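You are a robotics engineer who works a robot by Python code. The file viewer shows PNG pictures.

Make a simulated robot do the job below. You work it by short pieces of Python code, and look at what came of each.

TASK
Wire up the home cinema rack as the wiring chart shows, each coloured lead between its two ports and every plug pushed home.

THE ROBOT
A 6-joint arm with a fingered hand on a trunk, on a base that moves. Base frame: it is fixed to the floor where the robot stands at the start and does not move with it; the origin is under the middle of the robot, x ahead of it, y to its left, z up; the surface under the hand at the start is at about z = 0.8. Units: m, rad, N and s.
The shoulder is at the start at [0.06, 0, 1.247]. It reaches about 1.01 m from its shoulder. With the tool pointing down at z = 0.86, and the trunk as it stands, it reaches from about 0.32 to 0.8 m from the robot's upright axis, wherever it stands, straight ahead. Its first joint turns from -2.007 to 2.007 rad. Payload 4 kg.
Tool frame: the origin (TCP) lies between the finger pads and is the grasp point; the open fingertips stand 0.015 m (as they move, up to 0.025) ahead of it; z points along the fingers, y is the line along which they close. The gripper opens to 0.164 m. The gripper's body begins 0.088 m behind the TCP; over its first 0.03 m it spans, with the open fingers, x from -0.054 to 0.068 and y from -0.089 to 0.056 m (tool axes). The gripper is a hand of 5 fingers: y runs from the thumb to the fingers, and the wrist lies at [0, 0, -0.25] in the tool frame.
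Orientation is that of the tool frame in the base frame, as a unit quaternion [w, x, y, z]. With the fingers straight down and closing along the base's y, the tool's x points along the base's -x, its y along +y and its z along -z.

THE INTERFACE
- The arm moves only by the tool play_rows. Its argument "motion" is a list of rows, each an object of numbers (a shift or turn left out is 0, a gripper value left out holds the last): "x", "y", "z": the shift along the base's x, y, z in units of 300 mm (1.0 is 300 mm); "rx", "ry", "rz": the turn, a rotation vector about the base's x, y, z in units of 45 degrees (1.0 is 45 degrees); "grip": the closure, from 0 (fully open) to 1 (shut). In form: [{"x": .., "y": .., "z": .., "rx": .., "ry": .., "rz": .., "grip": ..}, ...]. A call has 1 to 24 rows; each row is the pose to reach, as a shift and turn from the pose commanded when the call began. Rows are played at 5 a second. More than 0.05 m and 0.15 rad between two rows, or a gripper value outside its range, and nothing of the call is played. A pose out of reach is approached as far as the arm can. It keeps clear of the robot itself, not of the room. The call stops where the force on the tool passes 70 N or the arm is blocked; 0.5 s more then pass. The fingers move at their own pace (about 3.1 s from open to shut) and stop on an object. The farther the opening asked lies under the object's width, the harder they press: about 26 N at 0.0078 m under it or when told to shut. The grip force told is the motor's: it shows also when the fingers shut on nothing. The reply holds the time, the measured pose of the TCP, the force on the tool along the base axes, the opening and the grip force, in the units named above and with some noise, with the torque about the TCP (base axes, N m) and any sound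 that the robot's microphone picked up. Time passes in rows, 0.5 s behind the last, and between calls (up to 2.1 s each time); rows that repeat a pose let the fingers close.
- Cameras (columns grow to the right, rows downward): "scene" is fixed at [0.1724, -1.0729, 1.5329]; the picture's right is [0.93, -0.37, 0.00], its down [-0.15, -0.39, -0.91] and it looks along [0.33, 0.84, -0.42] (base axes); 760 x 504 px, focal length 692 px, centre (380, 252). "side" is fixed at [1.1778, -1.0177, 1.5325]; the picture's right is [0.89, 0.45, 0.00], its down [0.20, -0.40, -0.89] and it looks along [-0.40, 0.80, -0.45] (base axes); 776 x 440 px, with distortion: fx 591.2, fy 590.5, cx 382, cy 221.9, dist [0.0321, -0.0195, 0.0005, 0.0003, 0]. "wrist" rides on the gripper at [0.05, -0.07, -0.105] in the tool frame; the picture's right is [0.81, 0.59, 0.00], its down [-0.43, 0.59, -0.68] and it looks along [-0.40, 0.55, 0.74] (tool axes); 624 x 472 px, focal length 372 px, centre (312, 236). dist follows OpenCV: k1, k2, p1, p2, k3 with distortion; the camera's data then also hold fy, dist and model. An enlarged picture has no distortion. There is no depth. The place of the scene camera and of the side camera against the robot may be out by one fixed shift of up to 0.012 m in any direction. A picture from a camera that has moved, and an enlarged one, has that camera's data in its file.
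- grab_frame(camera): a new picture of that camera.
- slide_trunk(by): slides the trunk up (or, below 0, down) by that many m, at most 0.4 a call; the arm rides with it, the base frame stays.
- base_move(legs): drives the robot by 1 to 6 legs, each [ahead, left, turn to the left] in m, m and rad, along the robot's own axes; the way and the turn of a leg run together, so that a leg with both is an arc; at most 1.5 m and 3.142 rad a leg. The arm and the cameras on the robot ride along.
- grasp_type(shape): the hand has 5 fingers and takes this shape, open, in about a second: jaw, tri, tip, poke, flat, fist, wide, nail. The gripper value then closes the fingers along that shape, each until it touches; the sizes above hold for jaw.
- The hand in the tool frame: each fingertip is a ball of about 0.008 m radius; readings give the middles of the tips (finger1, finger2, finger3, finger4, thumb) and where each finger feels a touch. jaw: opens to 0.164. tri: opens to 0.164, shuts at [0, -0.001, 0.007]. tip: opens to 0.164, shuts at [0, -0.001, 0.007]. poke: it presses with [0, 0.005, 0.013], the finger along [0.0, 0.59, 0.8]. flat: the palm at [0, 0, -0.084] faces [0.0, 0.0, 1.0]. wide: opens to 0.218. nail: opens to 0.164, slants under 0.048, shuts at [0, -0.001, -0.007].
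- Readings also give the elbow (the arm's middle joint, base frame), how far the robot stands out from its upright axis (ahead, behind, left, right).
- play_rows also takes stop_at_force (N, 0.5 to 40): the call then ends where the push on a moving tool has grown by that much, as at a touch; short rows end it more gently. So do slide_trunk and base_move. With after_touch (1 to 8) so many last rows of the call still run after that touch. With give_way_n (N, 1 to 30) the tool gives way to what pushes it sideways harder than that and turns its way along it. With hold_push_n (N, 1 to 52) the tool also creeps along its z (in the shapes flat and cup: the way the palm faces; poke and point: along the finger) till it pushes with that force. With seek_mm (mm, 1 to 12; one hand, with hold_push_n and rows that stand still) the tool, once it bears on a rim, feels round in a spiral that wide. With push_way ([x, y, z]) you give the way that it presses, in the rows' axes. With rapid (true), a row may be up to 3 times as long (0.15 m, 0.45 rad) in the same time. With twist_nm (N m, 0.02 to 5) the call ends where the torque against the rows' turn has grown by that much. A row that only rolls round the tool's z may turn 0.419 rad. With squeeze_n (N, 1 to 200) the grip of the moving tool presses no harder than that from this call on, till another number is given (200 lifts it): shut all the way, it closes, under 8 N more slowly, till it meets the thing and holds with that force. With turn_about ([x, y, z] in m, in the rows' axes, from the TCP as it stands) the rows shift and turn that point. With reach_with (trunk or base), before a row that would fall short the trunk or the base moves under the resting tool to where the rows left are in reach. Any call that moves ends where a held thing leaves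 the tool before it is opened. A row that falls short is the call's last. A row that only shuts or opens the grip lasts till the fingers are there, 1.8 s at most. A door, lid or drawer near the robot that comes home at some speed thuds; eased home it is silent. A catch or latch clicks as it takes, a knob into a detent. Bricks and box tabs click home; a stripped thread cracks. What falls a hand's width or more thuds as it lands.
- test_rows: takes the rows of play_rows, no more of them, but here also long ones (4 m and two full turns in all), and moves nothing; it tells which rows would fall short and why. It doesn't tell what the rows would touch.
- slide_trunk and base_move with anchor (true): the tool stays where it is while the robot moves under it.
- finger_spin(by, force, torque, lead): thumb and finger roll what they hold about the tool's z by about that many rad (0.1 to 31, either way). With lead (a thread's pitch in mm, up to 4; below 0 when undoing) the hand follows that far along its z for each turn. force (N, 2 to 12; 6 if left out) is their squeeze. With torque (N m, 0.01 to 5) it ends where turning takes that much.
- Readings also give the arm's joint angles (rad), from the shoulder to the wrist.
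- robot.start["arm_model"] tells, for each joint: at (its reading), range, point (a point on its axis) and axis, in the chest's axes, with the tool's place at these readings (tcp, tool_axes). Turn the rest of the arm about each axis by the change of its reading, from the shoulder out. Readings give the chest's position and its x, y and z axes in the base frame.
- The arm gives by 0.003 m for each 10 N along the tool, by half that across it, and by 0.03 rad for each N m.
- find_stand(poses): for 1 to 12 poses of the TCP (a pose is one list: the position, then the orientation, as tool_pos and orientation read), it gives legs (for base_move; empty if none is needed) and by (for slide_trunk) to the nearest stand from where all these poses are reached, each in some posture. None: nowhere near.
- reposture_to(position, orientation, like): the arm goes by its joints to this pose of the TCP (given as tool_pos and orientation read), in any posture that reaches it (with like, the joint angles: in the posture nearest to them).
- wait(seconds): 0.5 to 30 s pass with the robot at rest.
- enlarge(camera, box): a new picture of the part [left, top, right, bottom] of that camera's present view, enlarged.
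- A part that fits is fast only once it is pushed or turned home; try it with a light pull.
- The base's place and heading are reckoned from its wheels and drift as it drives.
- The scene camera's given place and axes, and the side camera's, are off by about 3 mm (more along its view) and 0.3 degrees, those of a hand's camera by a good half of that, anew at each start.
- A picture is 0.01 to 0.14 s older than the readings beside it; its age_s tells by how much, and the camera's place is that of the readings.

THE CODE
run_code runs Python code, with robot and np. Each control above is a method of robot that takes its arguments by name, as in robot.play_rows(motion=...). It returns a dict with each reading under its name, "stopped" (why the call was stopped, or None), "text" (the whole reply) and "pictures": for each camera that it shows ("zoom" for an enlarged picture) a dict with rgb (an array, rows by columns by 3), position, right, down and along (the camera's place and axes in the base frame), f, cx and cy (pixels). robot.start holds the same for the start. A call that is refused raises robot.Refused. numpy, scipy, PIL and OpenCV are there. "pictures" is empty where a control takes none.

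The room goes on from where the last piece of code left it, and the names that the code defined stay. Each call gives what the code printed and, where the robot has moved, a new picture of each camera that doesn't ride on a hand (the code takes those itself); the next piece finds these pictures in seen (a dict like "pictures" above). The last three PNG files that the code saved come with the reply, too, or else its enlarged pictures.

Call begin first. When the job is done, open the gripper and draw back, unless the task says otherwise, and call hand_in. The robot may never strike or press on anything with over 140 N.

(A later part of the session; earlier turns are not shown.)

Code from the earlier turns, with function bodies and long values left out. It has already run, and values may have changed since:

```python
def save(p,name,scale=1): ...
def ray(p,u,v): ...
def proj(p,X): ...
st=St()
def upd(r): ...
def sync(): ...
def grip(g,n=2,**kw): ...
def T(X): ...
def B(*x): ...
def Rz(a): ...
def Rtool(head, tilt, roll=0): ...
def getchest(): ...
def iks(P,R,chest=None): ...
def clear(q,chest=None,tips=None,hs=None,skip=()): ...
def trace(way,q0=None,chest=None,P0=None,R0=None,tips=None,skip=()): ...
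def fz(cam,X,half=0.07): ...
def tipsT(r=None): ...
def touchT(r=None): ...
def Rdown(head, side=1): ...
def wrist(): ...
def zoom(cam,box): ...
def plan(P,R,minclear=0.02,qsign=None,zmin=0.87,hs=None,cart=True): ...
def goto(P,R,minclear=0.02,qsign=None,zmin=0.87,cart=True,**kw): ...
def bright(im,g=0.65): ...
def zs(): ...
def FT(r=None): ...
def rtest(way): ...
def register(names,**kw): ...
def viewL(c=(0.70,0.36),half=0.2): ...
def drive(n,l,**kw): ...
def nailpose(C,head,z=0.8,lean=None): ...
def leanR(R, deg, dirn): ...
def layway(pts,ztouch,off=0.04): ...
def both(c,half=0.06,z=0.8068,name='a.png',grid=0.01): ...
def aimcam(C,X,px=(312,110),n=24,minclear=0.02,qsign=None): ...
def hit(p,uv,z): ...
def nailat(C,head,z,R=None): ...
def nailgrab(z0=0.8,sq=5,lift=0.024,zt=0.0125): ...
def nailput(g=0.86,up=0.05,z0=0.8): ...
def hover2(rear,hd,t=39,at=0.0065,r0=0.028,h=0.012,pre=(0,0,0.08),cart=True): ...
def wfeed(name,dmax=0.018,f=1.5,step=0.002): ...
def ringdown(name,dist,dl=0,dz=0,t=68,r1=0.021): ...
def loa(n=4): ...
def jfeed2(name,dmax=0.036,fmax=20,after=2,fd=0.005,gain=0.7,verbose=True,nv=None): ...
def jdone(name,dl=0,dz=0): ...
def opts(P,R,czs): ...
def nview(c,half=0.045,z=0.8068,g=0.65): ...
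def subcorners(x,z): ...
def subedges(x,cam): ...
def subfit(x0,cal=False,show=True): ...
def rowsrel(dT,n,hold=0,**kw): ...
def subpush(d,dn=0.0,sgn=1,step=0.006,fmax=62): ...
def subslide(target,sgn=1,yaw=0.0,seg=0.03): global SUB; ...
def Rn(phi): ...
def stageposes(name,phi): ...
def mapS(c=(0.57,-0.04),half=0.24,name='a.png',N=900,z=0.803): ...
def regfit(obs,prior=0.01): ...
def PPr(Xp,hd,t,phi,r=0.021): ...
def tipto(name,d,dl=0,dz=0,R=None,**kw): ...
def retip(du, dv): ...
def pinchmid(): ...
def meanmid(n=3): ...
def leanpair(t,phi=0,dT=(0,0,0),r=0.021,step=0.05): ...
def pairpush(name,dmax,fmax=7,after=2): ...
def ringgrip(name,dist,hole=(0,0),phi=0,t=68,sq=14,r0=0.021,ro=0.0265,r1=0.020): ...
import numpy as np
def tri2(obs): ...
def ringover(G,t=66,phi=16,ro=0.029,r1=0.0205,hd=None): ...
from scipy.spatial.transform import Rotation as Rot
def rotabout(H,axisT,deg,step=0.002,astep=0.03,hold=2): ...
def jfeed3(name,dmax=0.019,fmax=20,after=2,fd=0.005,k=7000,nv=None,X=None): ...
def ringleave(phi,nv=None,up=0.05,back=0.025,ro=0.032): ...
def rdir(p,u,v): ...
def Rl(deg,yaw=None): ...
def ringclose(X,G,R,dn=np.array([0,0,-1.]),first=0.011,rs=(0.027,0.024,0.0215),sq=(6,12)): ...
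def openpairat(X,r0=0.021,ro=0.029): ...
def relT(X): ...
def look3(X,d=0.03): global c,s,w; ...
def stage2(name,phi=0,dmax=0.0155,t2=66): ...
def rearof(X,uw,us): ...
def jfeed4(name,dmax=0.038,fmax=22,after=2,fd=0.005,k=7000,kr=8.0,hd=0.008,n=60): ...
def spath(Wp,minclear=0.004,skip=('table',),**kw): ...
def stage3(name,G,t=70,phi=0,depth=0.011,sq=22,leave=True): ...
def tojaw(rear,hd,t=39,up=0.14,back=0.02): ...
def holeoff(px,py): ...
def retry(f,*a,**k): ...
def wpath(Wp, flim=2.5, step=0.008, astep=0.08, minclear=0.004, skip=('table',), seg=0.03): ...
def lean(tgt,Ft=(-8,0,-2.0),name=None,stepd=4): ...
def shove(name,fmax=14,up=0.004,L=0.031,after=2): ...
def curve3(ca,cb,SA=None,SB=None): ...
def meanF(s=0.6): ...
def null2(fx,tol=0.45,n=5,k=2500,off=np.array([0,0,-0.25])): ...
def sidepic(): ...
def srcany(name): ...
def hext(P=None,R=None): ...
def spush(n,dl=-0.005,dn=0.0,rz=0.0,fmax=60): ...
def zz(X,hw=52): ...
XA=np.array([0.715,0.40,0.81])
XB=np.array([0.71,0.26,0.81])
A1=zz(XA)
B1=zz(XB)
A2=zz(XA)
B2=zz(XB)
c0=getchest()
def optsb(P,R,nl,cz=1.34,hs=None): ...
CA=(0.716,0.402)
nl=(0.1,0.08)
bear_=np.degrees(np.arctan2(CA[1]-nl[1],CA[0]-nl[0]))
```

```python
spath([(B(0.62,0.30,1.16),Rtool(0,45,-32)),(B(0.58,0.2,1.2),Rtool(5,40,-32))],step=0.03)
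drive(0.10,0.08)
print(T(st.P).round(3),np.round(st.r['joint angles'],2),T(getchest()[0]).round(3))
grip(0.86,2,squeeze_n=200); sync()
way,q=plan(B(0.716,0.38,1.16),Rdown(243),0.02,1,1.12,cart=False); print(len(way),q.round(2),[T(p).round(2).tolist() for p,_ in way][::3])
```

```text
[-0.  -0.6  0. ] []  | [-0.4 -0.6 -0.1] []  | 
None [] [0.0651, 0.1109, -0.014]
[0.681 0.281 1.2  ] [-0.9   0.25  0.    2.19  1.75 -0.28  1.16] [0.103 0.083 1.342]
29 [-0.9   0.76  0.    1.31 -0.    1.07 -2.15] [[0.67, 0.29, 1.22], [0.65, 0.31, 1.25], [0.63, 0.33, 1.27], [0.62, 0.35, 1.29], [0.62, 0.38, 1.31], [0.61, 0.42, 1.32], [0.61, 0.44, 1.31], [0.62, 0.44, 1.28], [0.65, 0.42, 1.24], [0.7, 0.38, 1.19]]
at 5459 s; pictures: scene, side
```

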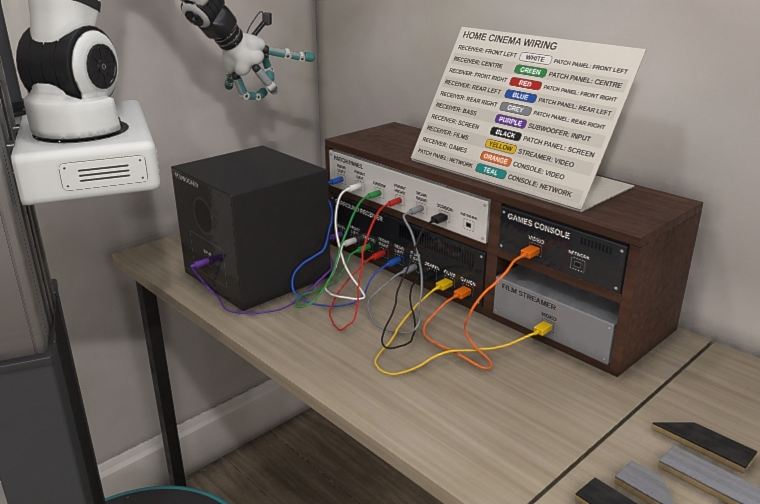

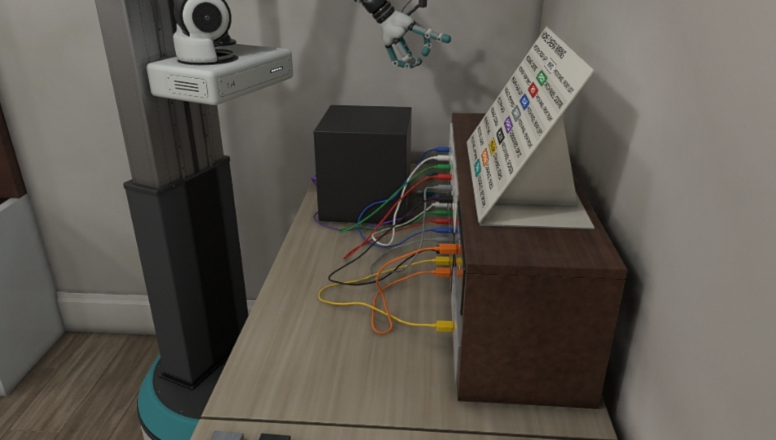

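```python
retry(goto,B(0.70,0.26,1.2),Rdown(243),minclear=0.04,qsign=1,cart=False,zmin=1.14)
print(T(st.P).round(3),np.round(st.r['joint angles'],2))
spath([(B(0.716,0.40,1.15),Rdown(243)),(B(0.716,0.40,0.93),Rdown(243))],step=0.025,hold=1)
w=nview((0.716,0.40),half=0.06,z=0.812)
```

```text
[0.7  0.26 1.2 ] [-0.74  0.52  0.    1.6   0.    1.02 -2.31]
[-0.2 -0.1  0. ] []  | [-0.1 -0.9 -0.7] []  |
at 5476 s; pictures: scene, side, a.png
```

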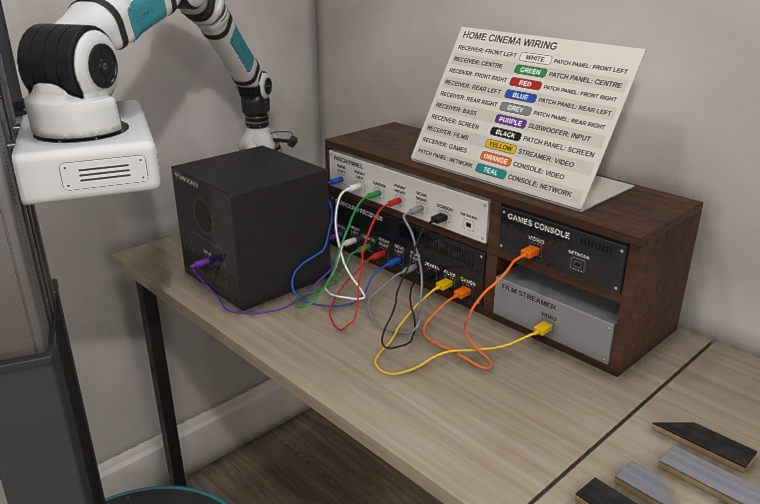

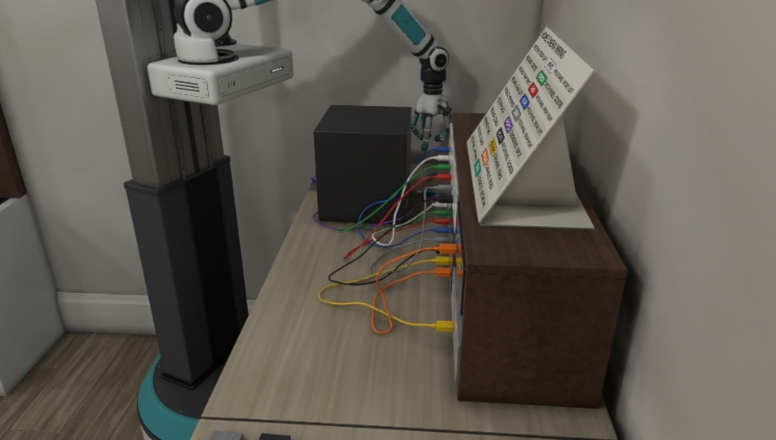

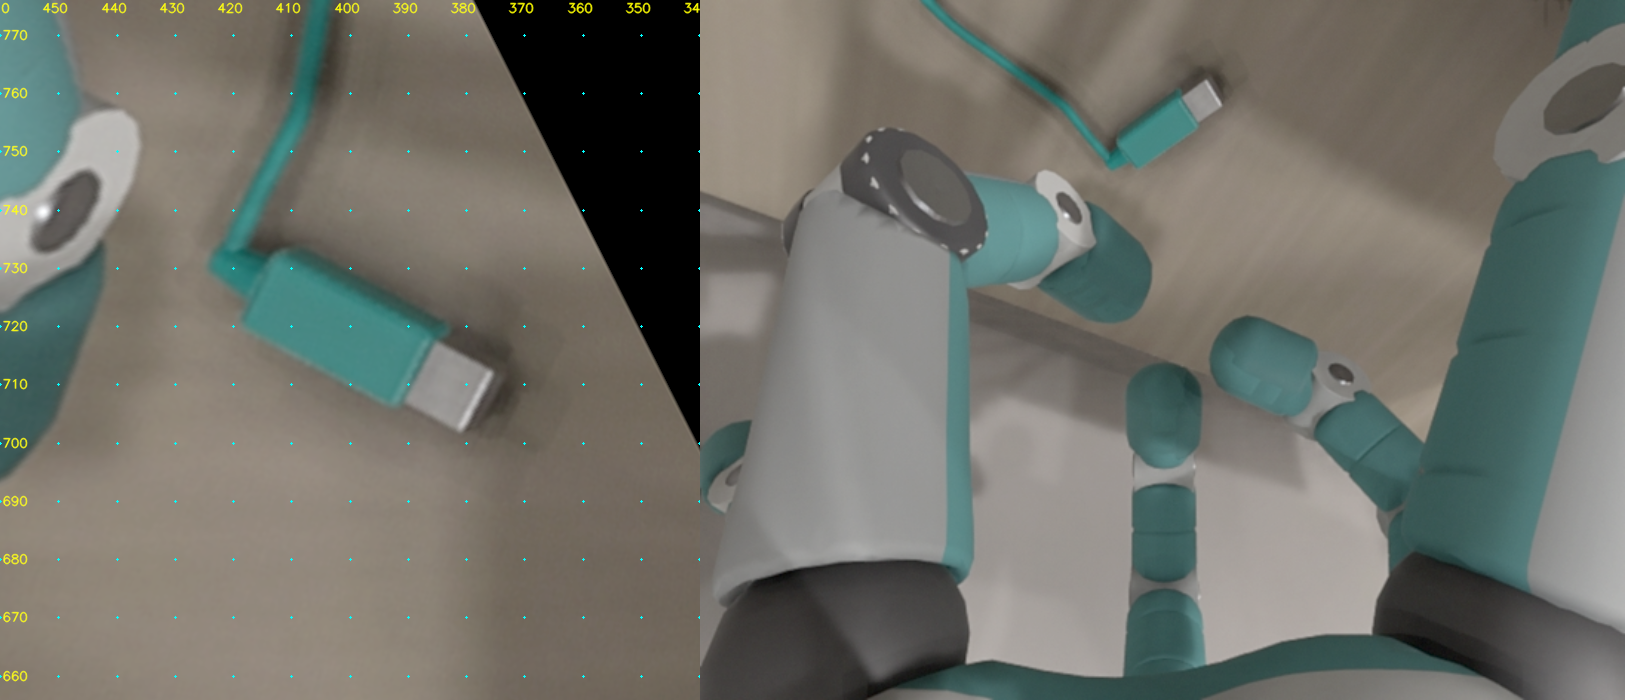

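```python
grip(0.83,2); sync(); print(st.r['opening'])
CA=(0.7195,0.4016)
nailat(CA,242,0.86); nailat(CA,242,0.828); print(tipsT().round(4),FT().round(1))
w=nview(CA,half=0.045,z=0.812)
```

```text
0.0276
[[0.6985 0.2861 0.8368]
 [0.6973 0.3976 0.8346]
 [0.7092 0.4207 0.8362]
 [0.8053 0.4829 0.8392]
 [0.7388 0.3902 0.8347]] [ 0.2 -0.2 -0.1]
at 5481 s; pictures: scene, side, a.png
```

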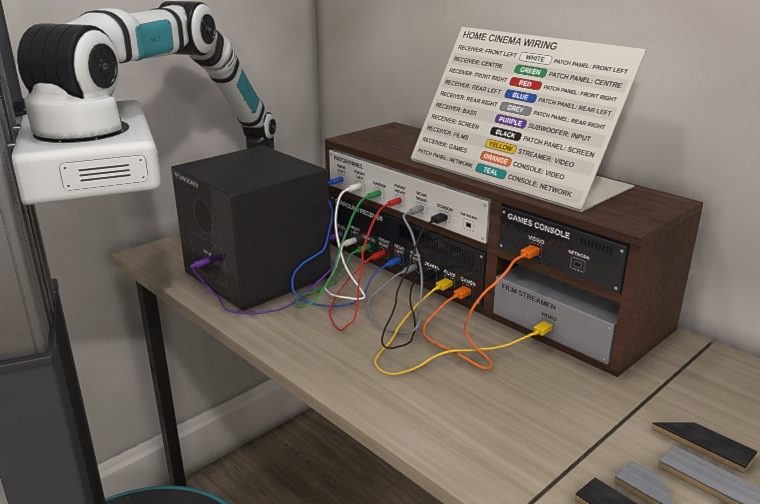

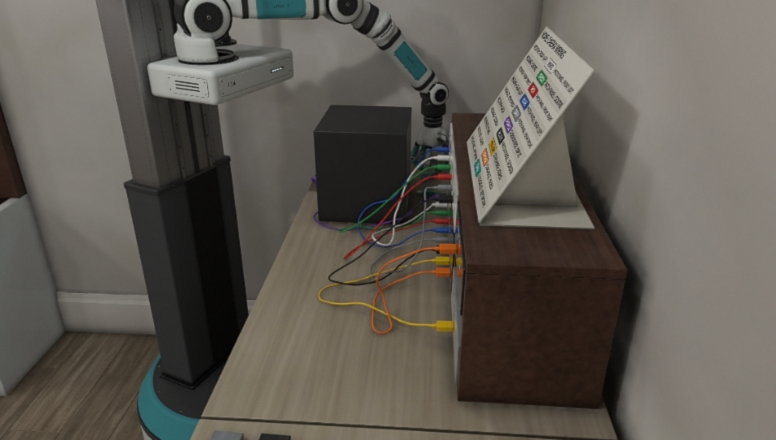

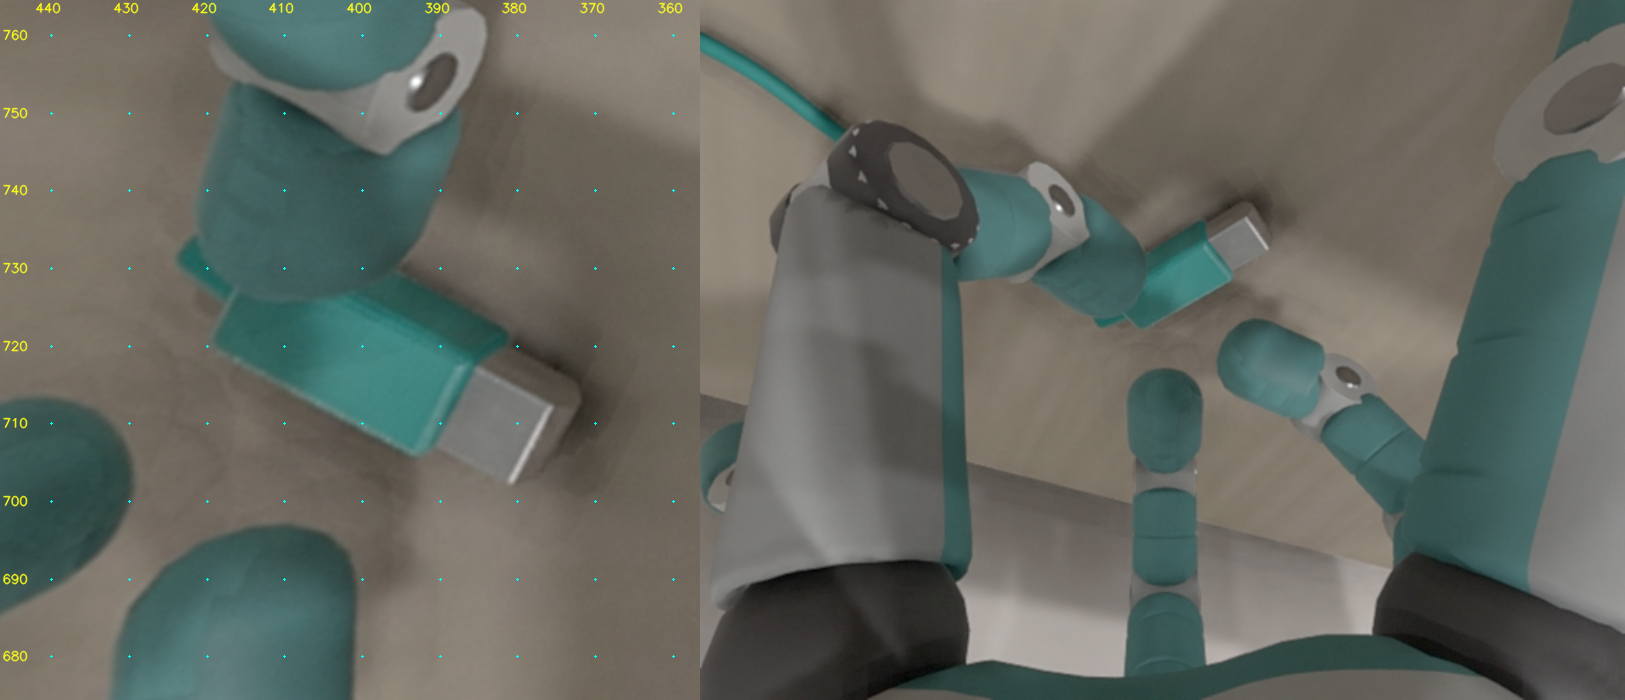

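```python
nailgrab(0.8,sq=6)
r=upd(robot.play_rows(motion=[{'grip':1.0}]*3,squeeze_n=10)); print(r['opening'],r['grip_force'],touchT())
save(bright(wrist()['rgb'],0.7),'a.png')
```

```text
down [-0.   0.8  2.3] [0.8099 0.809  0.8093 0.8123 0.8089] [2, 3, 5]
0.0156 6.0 [-0.6 -0.3  3.5] [1, 2, 3, 4, 5] None
0.0154 6.0 [-0.2 -0.1 -0.2] {2: [0.7085, 0.3944, 0.8276], 3: [0.7172, 0.4104, 0.828], 5: [0.7258, 0.3952, 0.83]} None
0.0147 10.3 {2: [0.7092, 0.3944, 0.8265], 3: [0.7175, 0.4102, 0.8266], 5: [0.7263, 0.3964, 0.8297]}
at 5493 s; pictures: scene, side, a.png
```

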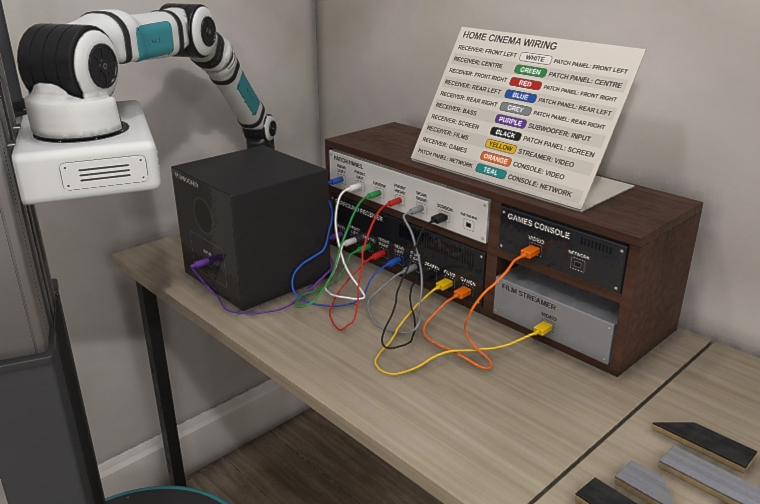

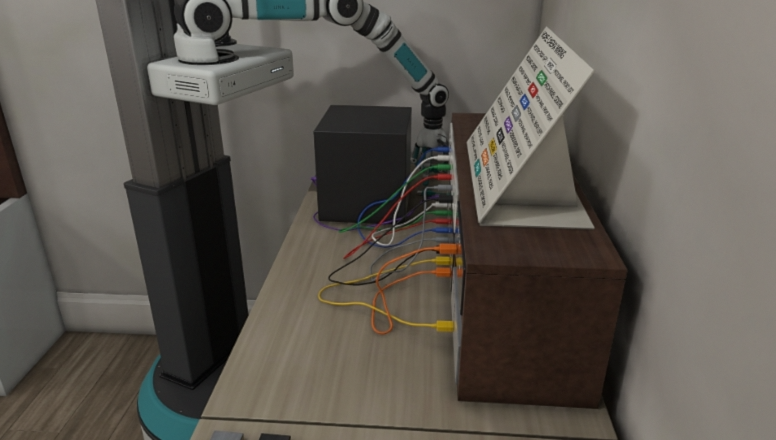

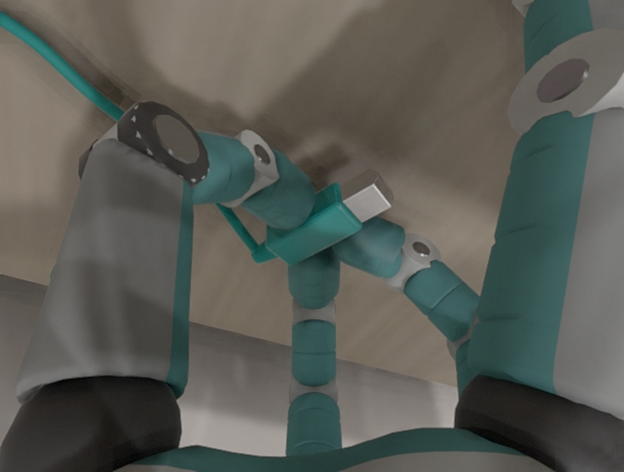

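```python
R0=Rdown(242); bq=26
Wp=[(B(0.725,0.39,1.12),R0),(B(0.73,0.385,1.32),leanR(R0,20,bq)),(B(0.73,0.38,1.5),leanR(R0,42,bq))]
Wp2=[(B(0.72,0.375,1.65),leanR(R0,54,bq)),(B(0.70,0.37,1.8),leanR(R0,60,bq))]
print(trace(Wp,skip=('table',))); print(trace(Wp+Wp2,skip=('table',))); print(rtest(Wp+Wp2))
wpath(Wp[:2],step=0.012,seg=0.1)
save(bright(wrist()['rgb'],0.7),'a.png'); print(st.r['opening'])
```

```text
{'q': array([-0.91,  0.12,  0.  ,  1.54, -0.08,  0.74, -2.09]), 'margin': 0.39, 'maxstep': 0.05, 'err': 0.0, 'clear': {'sub': (0.04, 'tip')}}
{'q': array([-0.94,  0.12,  0.  ,  0.92, -0.1 ,  1.06, -2.1 ]), 'margin': 0.35, 'maxstep': 0.08, 'err': 0.0, 'clear': {'sub': (0.04, 'tip')}}
every row is in reach
fingertips at the last pose, as now bent (base frame): [[0.558, 0.527, 1.747], [0.505, 0.589, 1.789], [0.503, 0.601, 1.802], [0.529, 0.655, 1.88], [0.525, 0.586, 1.809]]
[-0.   0.5 -0.7] [2, 3, 5] | [-0.2  0.2 -0.8] [2, 3, 5] | 
0.0147
at 5505 s; pictures: scene, side, a.png
```

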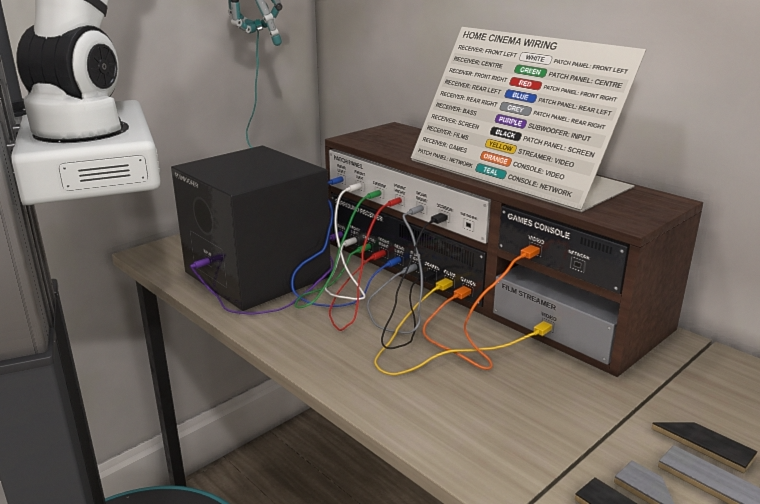

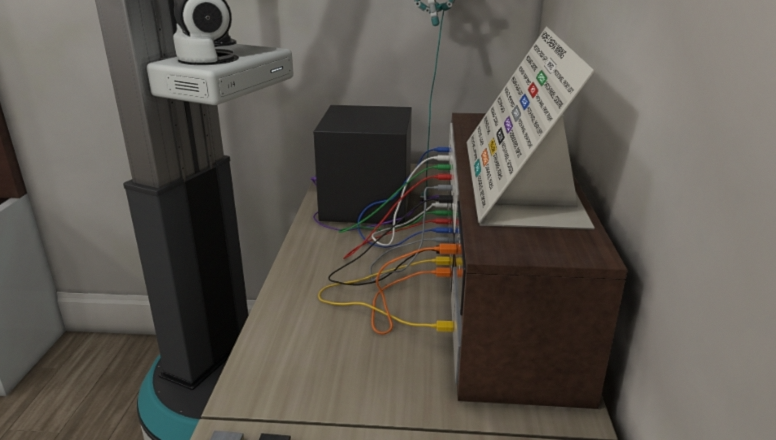

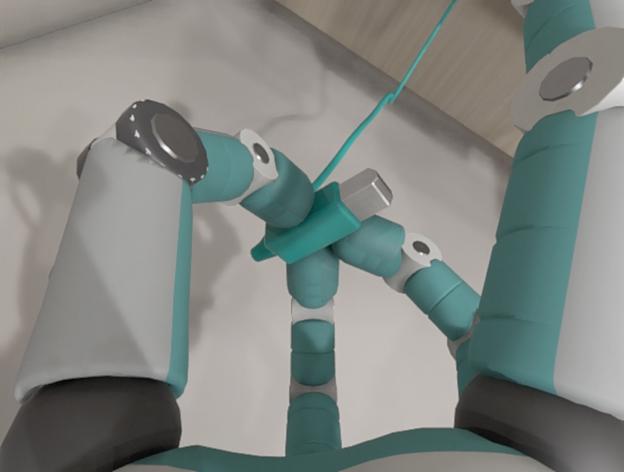

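```python
wpath(Wp[2:]+Wp2,step=0.01,seg=0.08)
robot.wait(seconds=4); sync(); print(st.r['opening'],touchT(),np.round(st.r['joint angles'],2),st.r['chest position'])
both_=[fz(c,B(0.69,0.37,1.15),0.15) for c in ('scene','side')]; save(np.hstack([bright(p['rgb'][:440],0.7) for p in both_]),'a.png')
```

```text
[ 0.2  0.1 -0.9] [2, 3, 5] | [ 0.3 -0.9 -0.7] [2, 3, 5] | [ 0.1 -0.3 -0.2] [2, 3, 5] | 
0.015 {2: [0.6884, 0.365, 1.7923], 3: [0.6925, 0.3775, 1.8033], 5: [0.6996, 0.3623, 1.8051]} [-0.93  0.11  0.    0.93 -0.09  1.06 -2.1 ] [0.06466, 0.11602, 1.3416]
at 5525 s; pictures: scene, side, a.png
```

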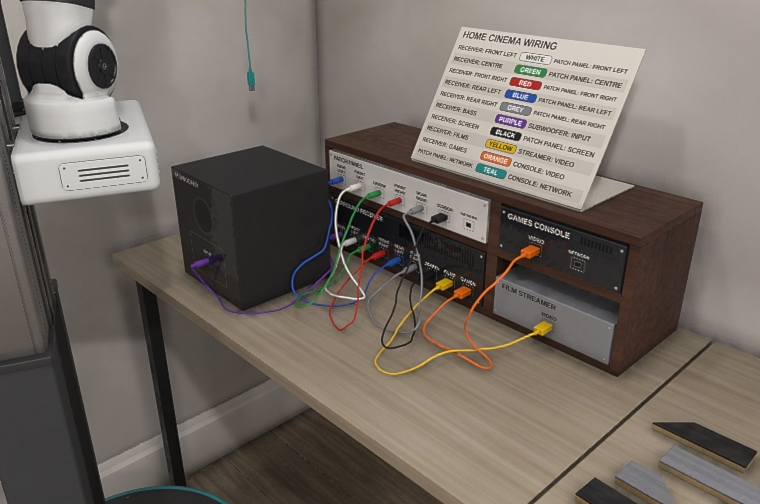

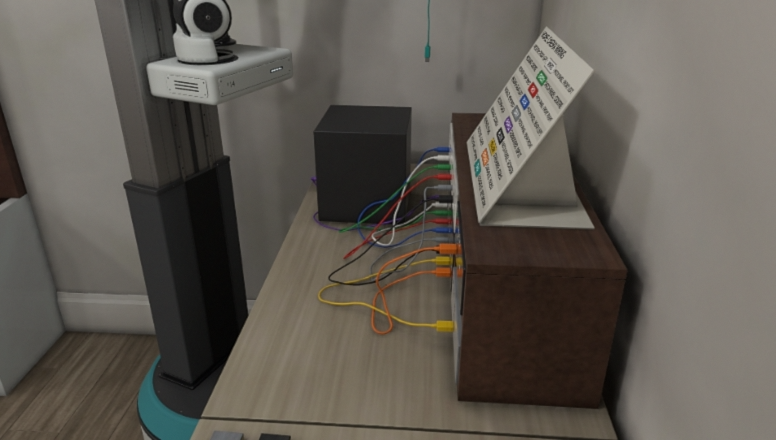

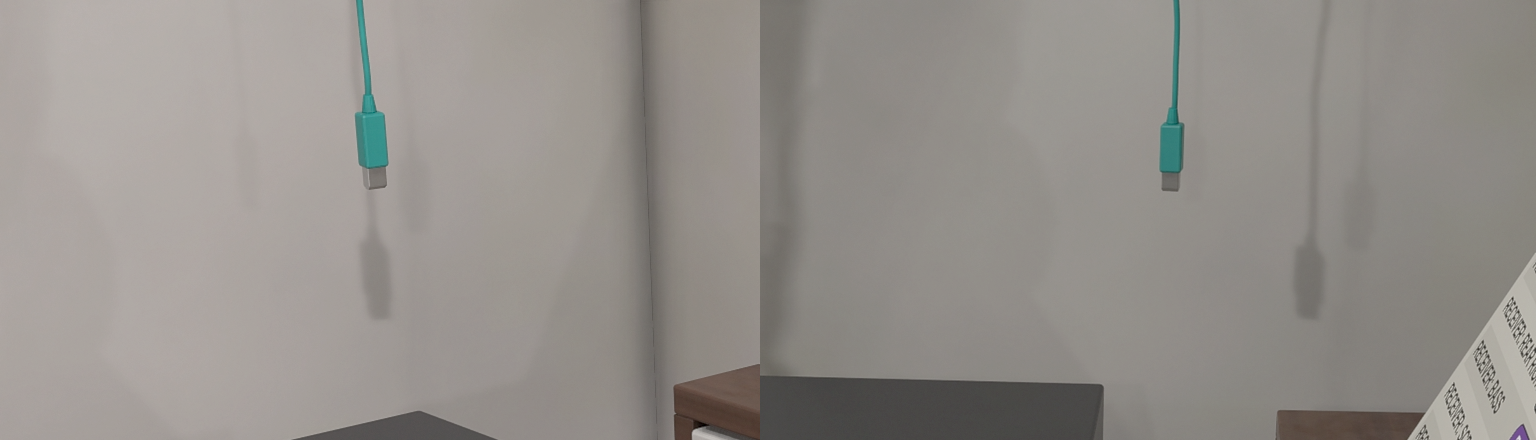

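```python
drive(0.0,0.0); print(T(st.P).round(3),touchT())
def pol(rad,be,z,t,hd0=242,bq0=26):
    R=Rz(np.radians(be-bq0))@leanR(Rdown(hd0),t,bq0); return (B(rad*np.cos(np.radians(be)),rad*np.sin(np.radians(be)),z),R)
Wp=[pol(0.65,15,1.8,60),pol(0.64,0,1.8,60),pol(0.65,-15,1.78,60),pol(0.69,-30,1.74,58),pol(0.78,-44,1.62,55)]
print([T(p).round(2) for p,_ in Wp]); print(trace(Wp)); 
wpath(Wp,step=0.012,astep=0.04,seg=0.2)
robot.wait(seconds=3); sync(); print(st.r['opening'],np.round(st.r['joint angles'],2))
mapS((0.55,-0.48),0.26)
```

```text
None [] [0.0004, 0.0041, -0.015]
[0.597 0.288 1.798] {2: [0.5873, 0.2825, 1.7935], 3: [0.591, 0.2951, 1.8027], 5: [0.5982, 0.2791, 1.806]}
[array([0.63, 0.17, 1.8 ]), array([ 0.64, -0.  ,  1.8 ]), array([ 0.63, -0.17,  1.78]), array([ 0.6 , -0.34,  1.74]), array([ 0.56, -0.54,  1.62])]
{'q': array([ 0.43,  0.25,  0.  ,  1.19,  0.05,  0.74, -2.27]), 'margin': 0.27, 'maxstep': 0.03, 'err': 0.0, 'clear': {}}
[ 0.7 -0.3 -1.3] [2, 3, 5] | [ 0.6  0.2 -0.9] [2, 3, 5] | [ 0.3  0.3 -0.3] [2, 3, 5] | [-0.3 -0.4 -1. ] [2, 3, 5] | [-0.8 -0.8 -0.4] [2, 3, 5] | 
0.015 [ 0.44  0.24  0.    1.21  0.06  0.73 -2.26]
at 5552 s; pictures: scene, side, a.png
```

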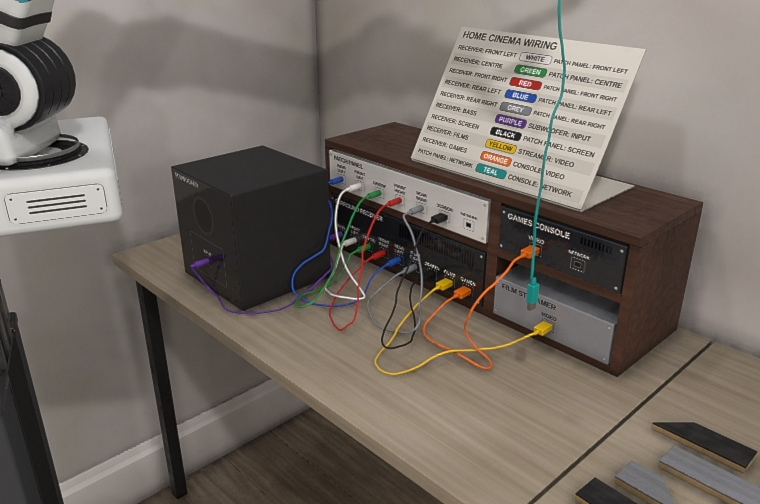

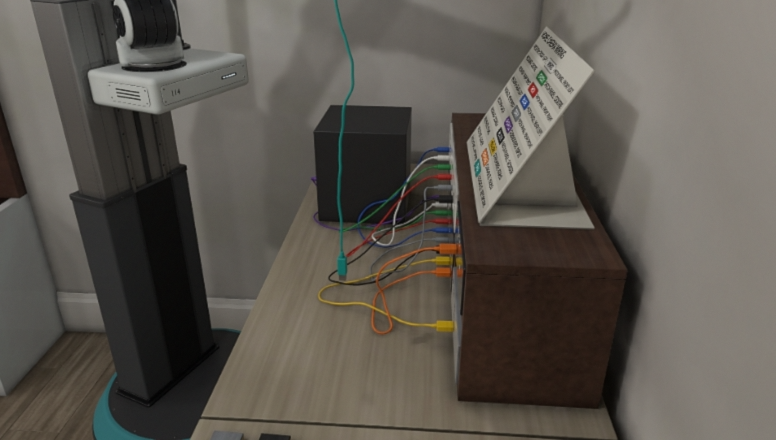

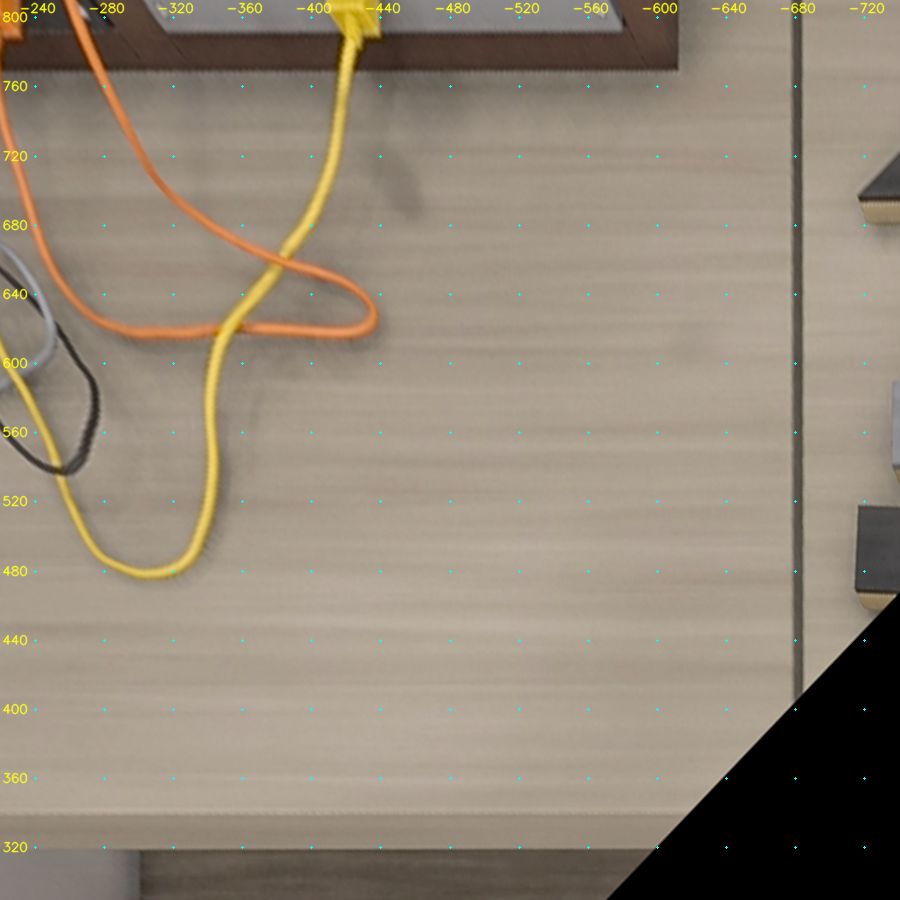

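```python
def tri2(pa,ua,pb,ub):
    A=np.zeros((3,3));b=np.zeros(3)
    for p,u in ((pa,ua),(pb,ub)):
        d=ray(p,*u); d=d[1] if isinstance(d,tuple) else d; d=d/np.linalg.norm(d); M=np.eye(3)-np.outer(d,d); A+=M; b+=M@p['position']
    return T(np.linalg.solve(A,b))
robot.wait(seconds=5)
XBp=tri2(seen['scene'],(532,300),seen['side'],(343,272)); print(XBp.round(3))
ps=[fz(c,B(XBp),0.05) for c in ('scene','side')]; save(np.hstack([bright(p['rgb'][:440],0.7) for p in ps]),'a.png')
for p in ps:
    d=XBp-T(p['position']); print(np.degrees(np.arctan2(d[1],d[0])).round(1),np.linalg.norm(d).round(3),p['f'])
```

```text
[ 0.579 -0.54   1.012]
32.3 1.108 5369.4
98.2 1.016 4360.2
at 5559 s; pictures: scene, side, a.png
```

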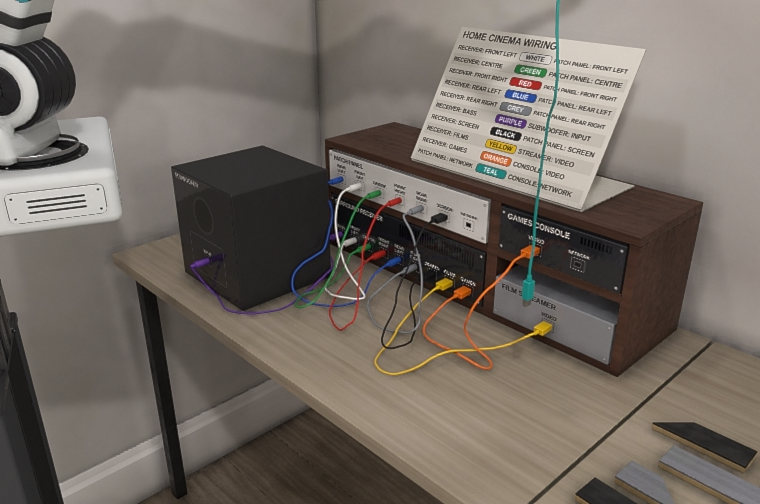

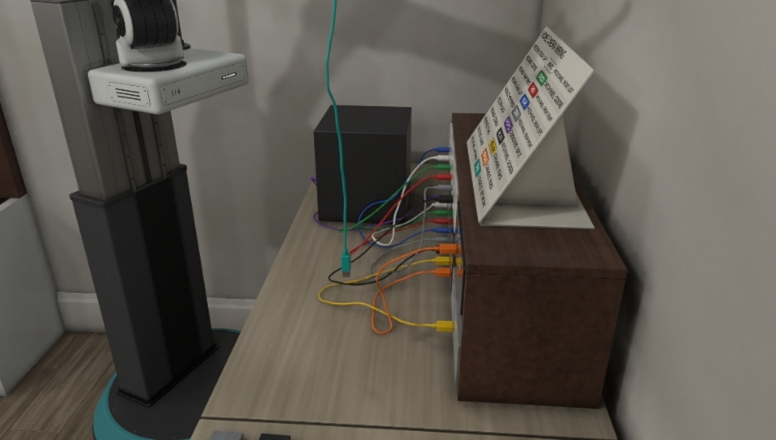

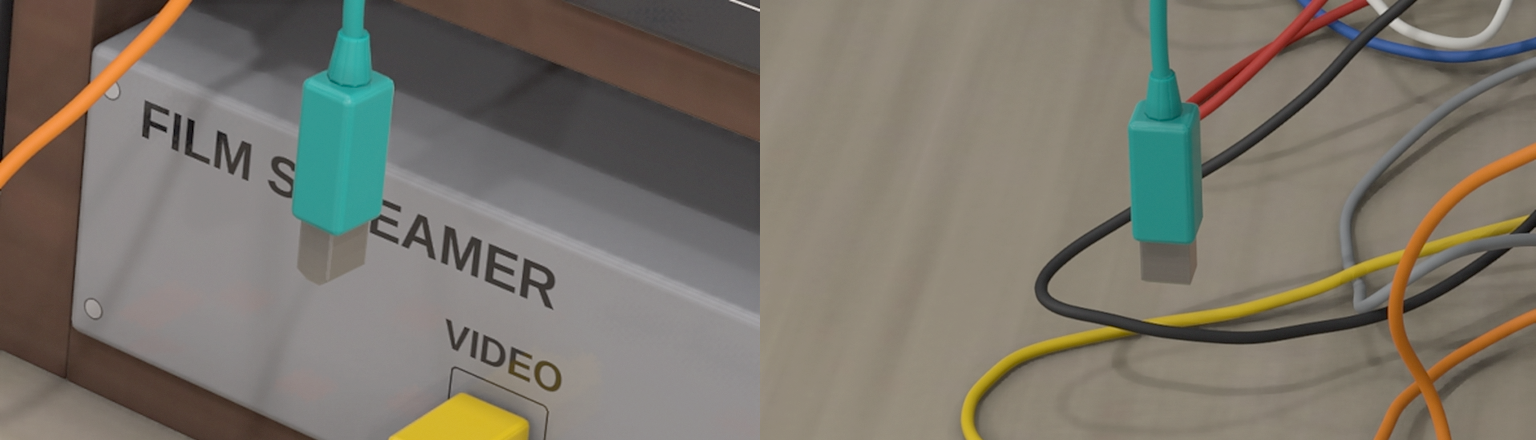

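```python
def lp(n,l,z,t,hd):
    be=np.degrees(np.arctan2(l,n)); return (B(n,l,z),leanR(Rdown(hd),t,be))
print(T(st.P).round(3), np.degrees(Rot.from_matrix(lp(0.56,-0.54,1.62,55,172)[1]@st.R.T).magnitude()))
Wp=[lp(0.50,-0.60,1.52,50,168),lp(0.485,-0.615,1.44,45,168)]
print(trace(Wp)); wpath(Wp,step=0.006,astep=0.03,seg=0.2); robot.wait(seconds=6); sync()
def tealtip(X0,half=0.08):
    ps=[fz(c,B(X0),half) for c in ('scene','side')]; save(np.hstack([bright(p['rgb'][:440],0.7) for p in ps]),'a.png'); return ps
ps=tealtip([0.5,-0.615,0.85])
```

```text
[ 0.562 -0.542  1.62 ] 0.3104693358993195
{'q': array([ 0.57,  0.33,  0.  ,  1.45,  0.07,  0.58, -2.36]), 'margin': 0.55, 'maxstep': 0.03, 'err': 0.0, 'clear': {}}
[0.7 0.6 0.3] [2, 3, 5] | [ 0.2  0.2 -0.4] [2, 3, 5] |
at 5574 s; pictures: scene, side, a.png
```

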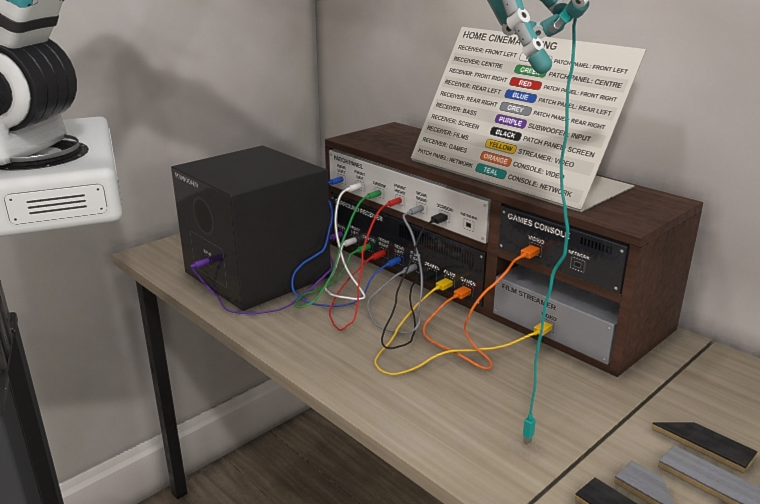

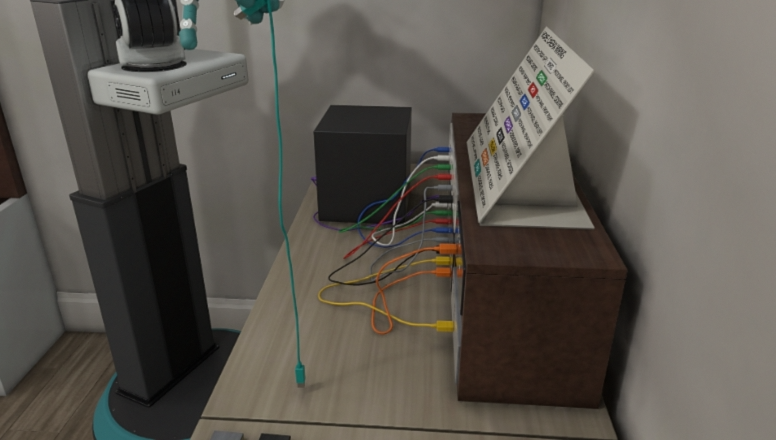

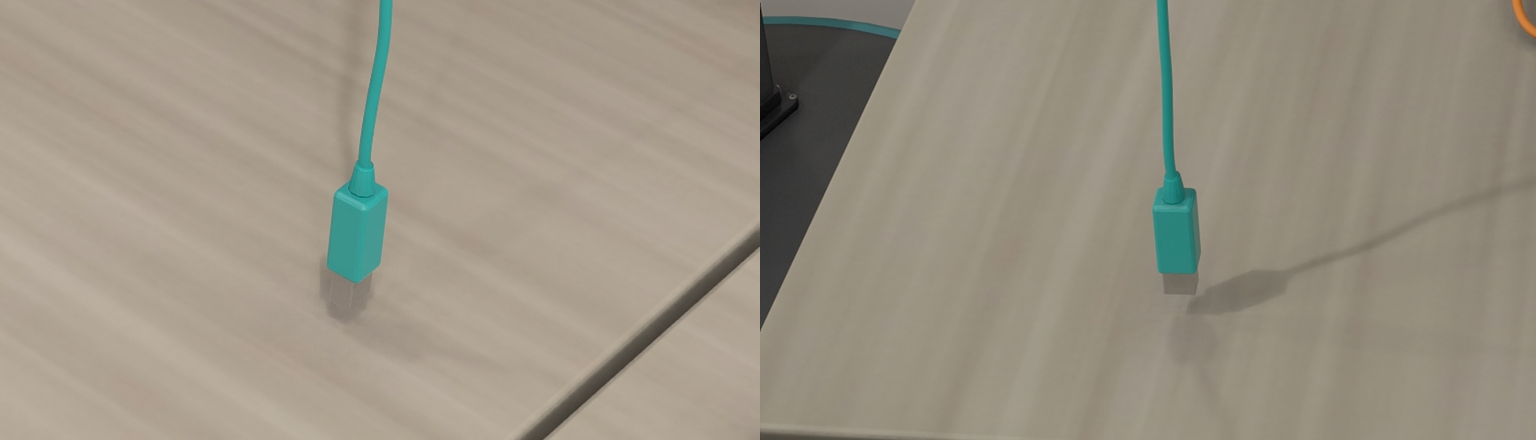

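```python
Wp=[lp(0.487,-0.612,1.431,45,168),lp(0.485,-0.56,1.425,44,168),lp(0.48,-0.51,1.395,40,168),lp(0.475,-0.49,1.34,34,168)]
print(trace(Wp)); wpath(Wp,step=0.005,astep=0.03,seg=0.2); robot.wait(seconds=1); sync()
ps=tealtip([0.5,-0.58,0.82])
```

```text
{'q': array([ 0.47,  0.19,  0.  ,  1.82,  0.05,  0.55, -2.24]), 'margin': 0.46, 'maxstep': 0.05, 'err': 0.0, 'clear': {}}
[-0.2 -0.3 -0.3] [2, 3, 5] | [-0.2  0.1 -0.1] [2, 3, 5] | [ 0.6  0.2 -1.1] [2, 3, 5] | [0.8 0.4 0. ] [2, 3, 5] |
at 5585 s; pictures: scene, side, a.png
```

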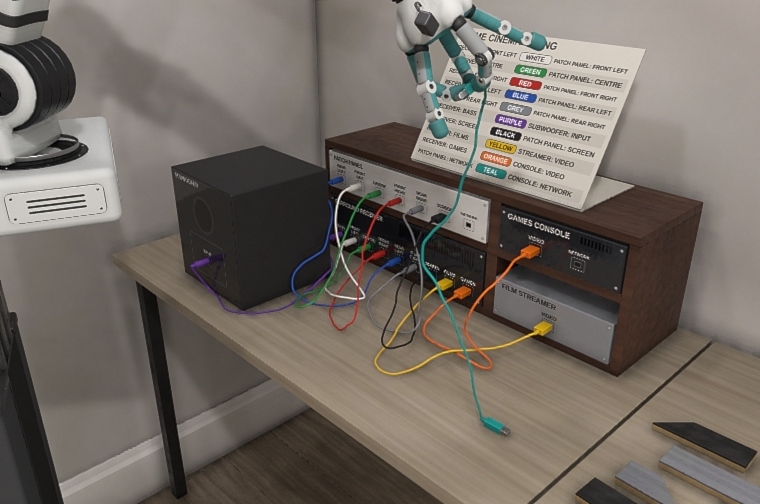

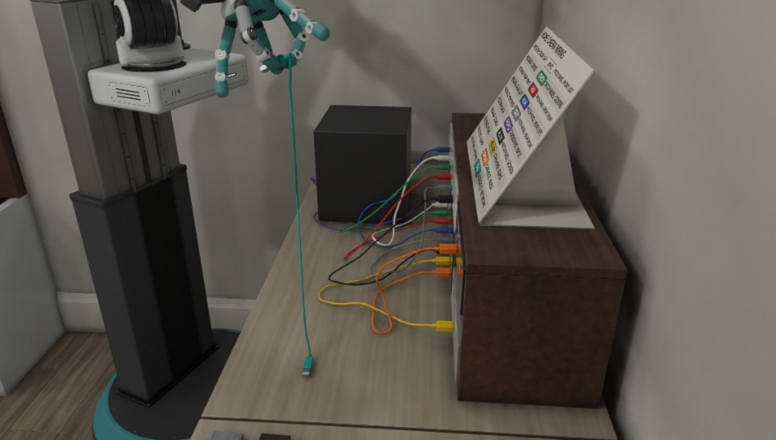

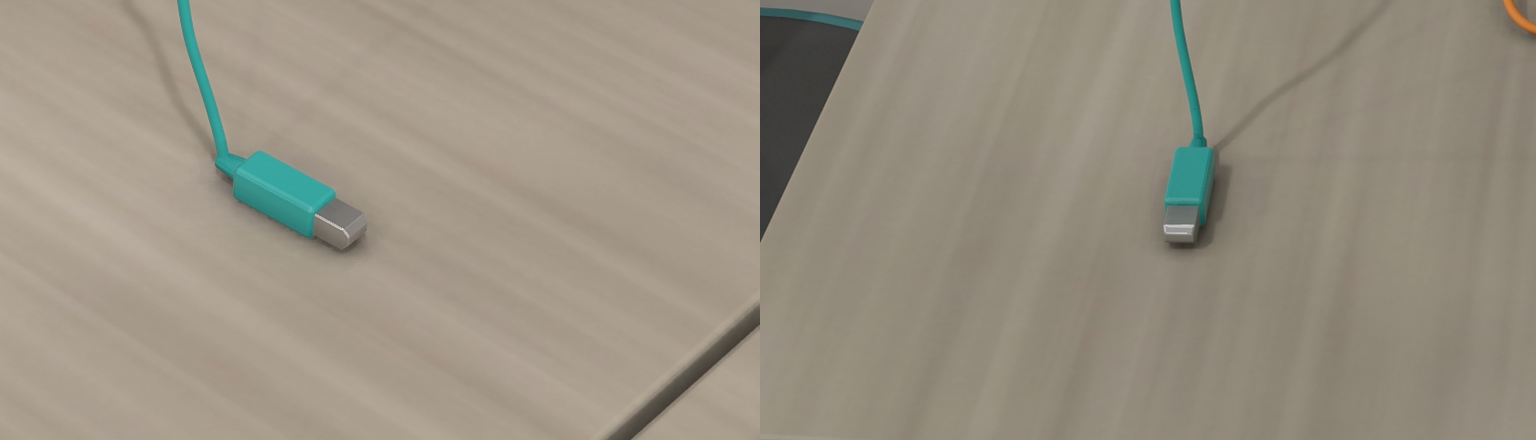

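```python
Wp=[lp(0.455,-0.43,1.22,20,130),lp(0.44,-0.40,1.10,8,80)]
print(trace(Wp)); wpath(Wp,step=0.008,astep=0.06,seg=0.2); robot.wait(seconds=1); sync(); print(np.round(st.r['joint angles'],2))
```

```text
{'q': array([ 0.39,  0.52,  0.  ,  1.91,  0.01,  0.57, -0.61]), 'margin': 0.51, 'maxstep': 0.09, 'err': 0.0, 'clear': {}}
[ 0.2  0.6 -0.3] [2, 3, 5] | [-0.4  0.3 -0.5] [2, 3, 5] | 
[ 0.4   0.52  0.    1.92  0.01  0.56 -0.61]
at 5596 s; pictures: scene, side
```

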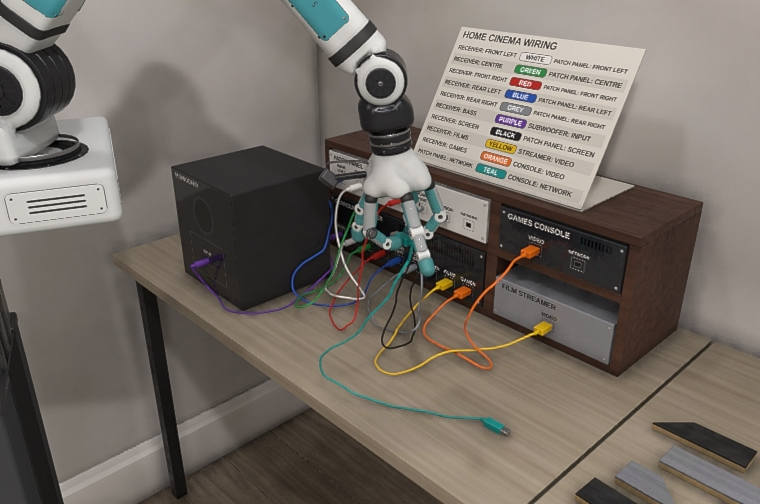

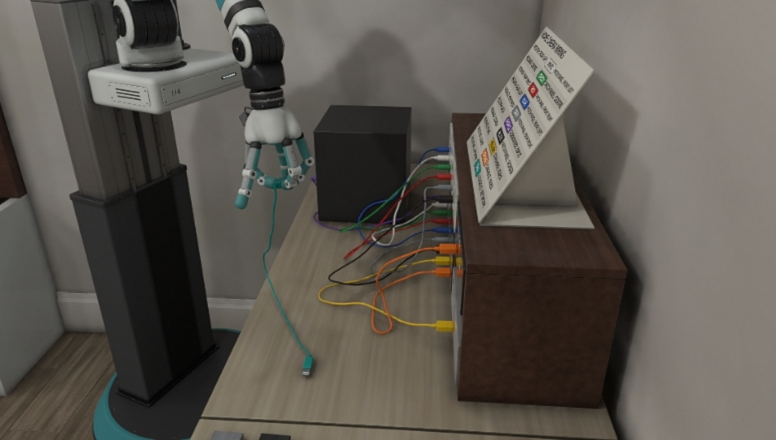

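```python
print(tri2(seen['scene'],(321,364),seen['side'],(265,260)).round(3))
Wp=[lp(0.49,-0.41,1.03,3,50),lp(0.52,-0.43,0.96,0,20)]
print(trace(Wp)); wpath(Wp,step=0.008,astep=0.06,seg=0.2); robot.wait(seconds=1); sync(); print(np.round(st.r['joint angles'],2))
mapS((0.5,-0.42),0.24)
```

```text
[ 0.365 -0.278  0.868]
{'q': array([ 0.34,  1.03,  0.  ,  1.39, -0.  ,  0.72,  0.51]), 'margin': 0.68, 'maxstep': 0.08, 'err': 0.0, 'clear': {}}
[ 0.1  0.5 -0.1] [2, 3, 5] | [-0.7  0.4 -0.3] [2, 3, 5] | 
[0.34 1.02 0.   1.4  0.   0.71 0.5 ]
at 5604 s; pictures: scene, side, a.png
```

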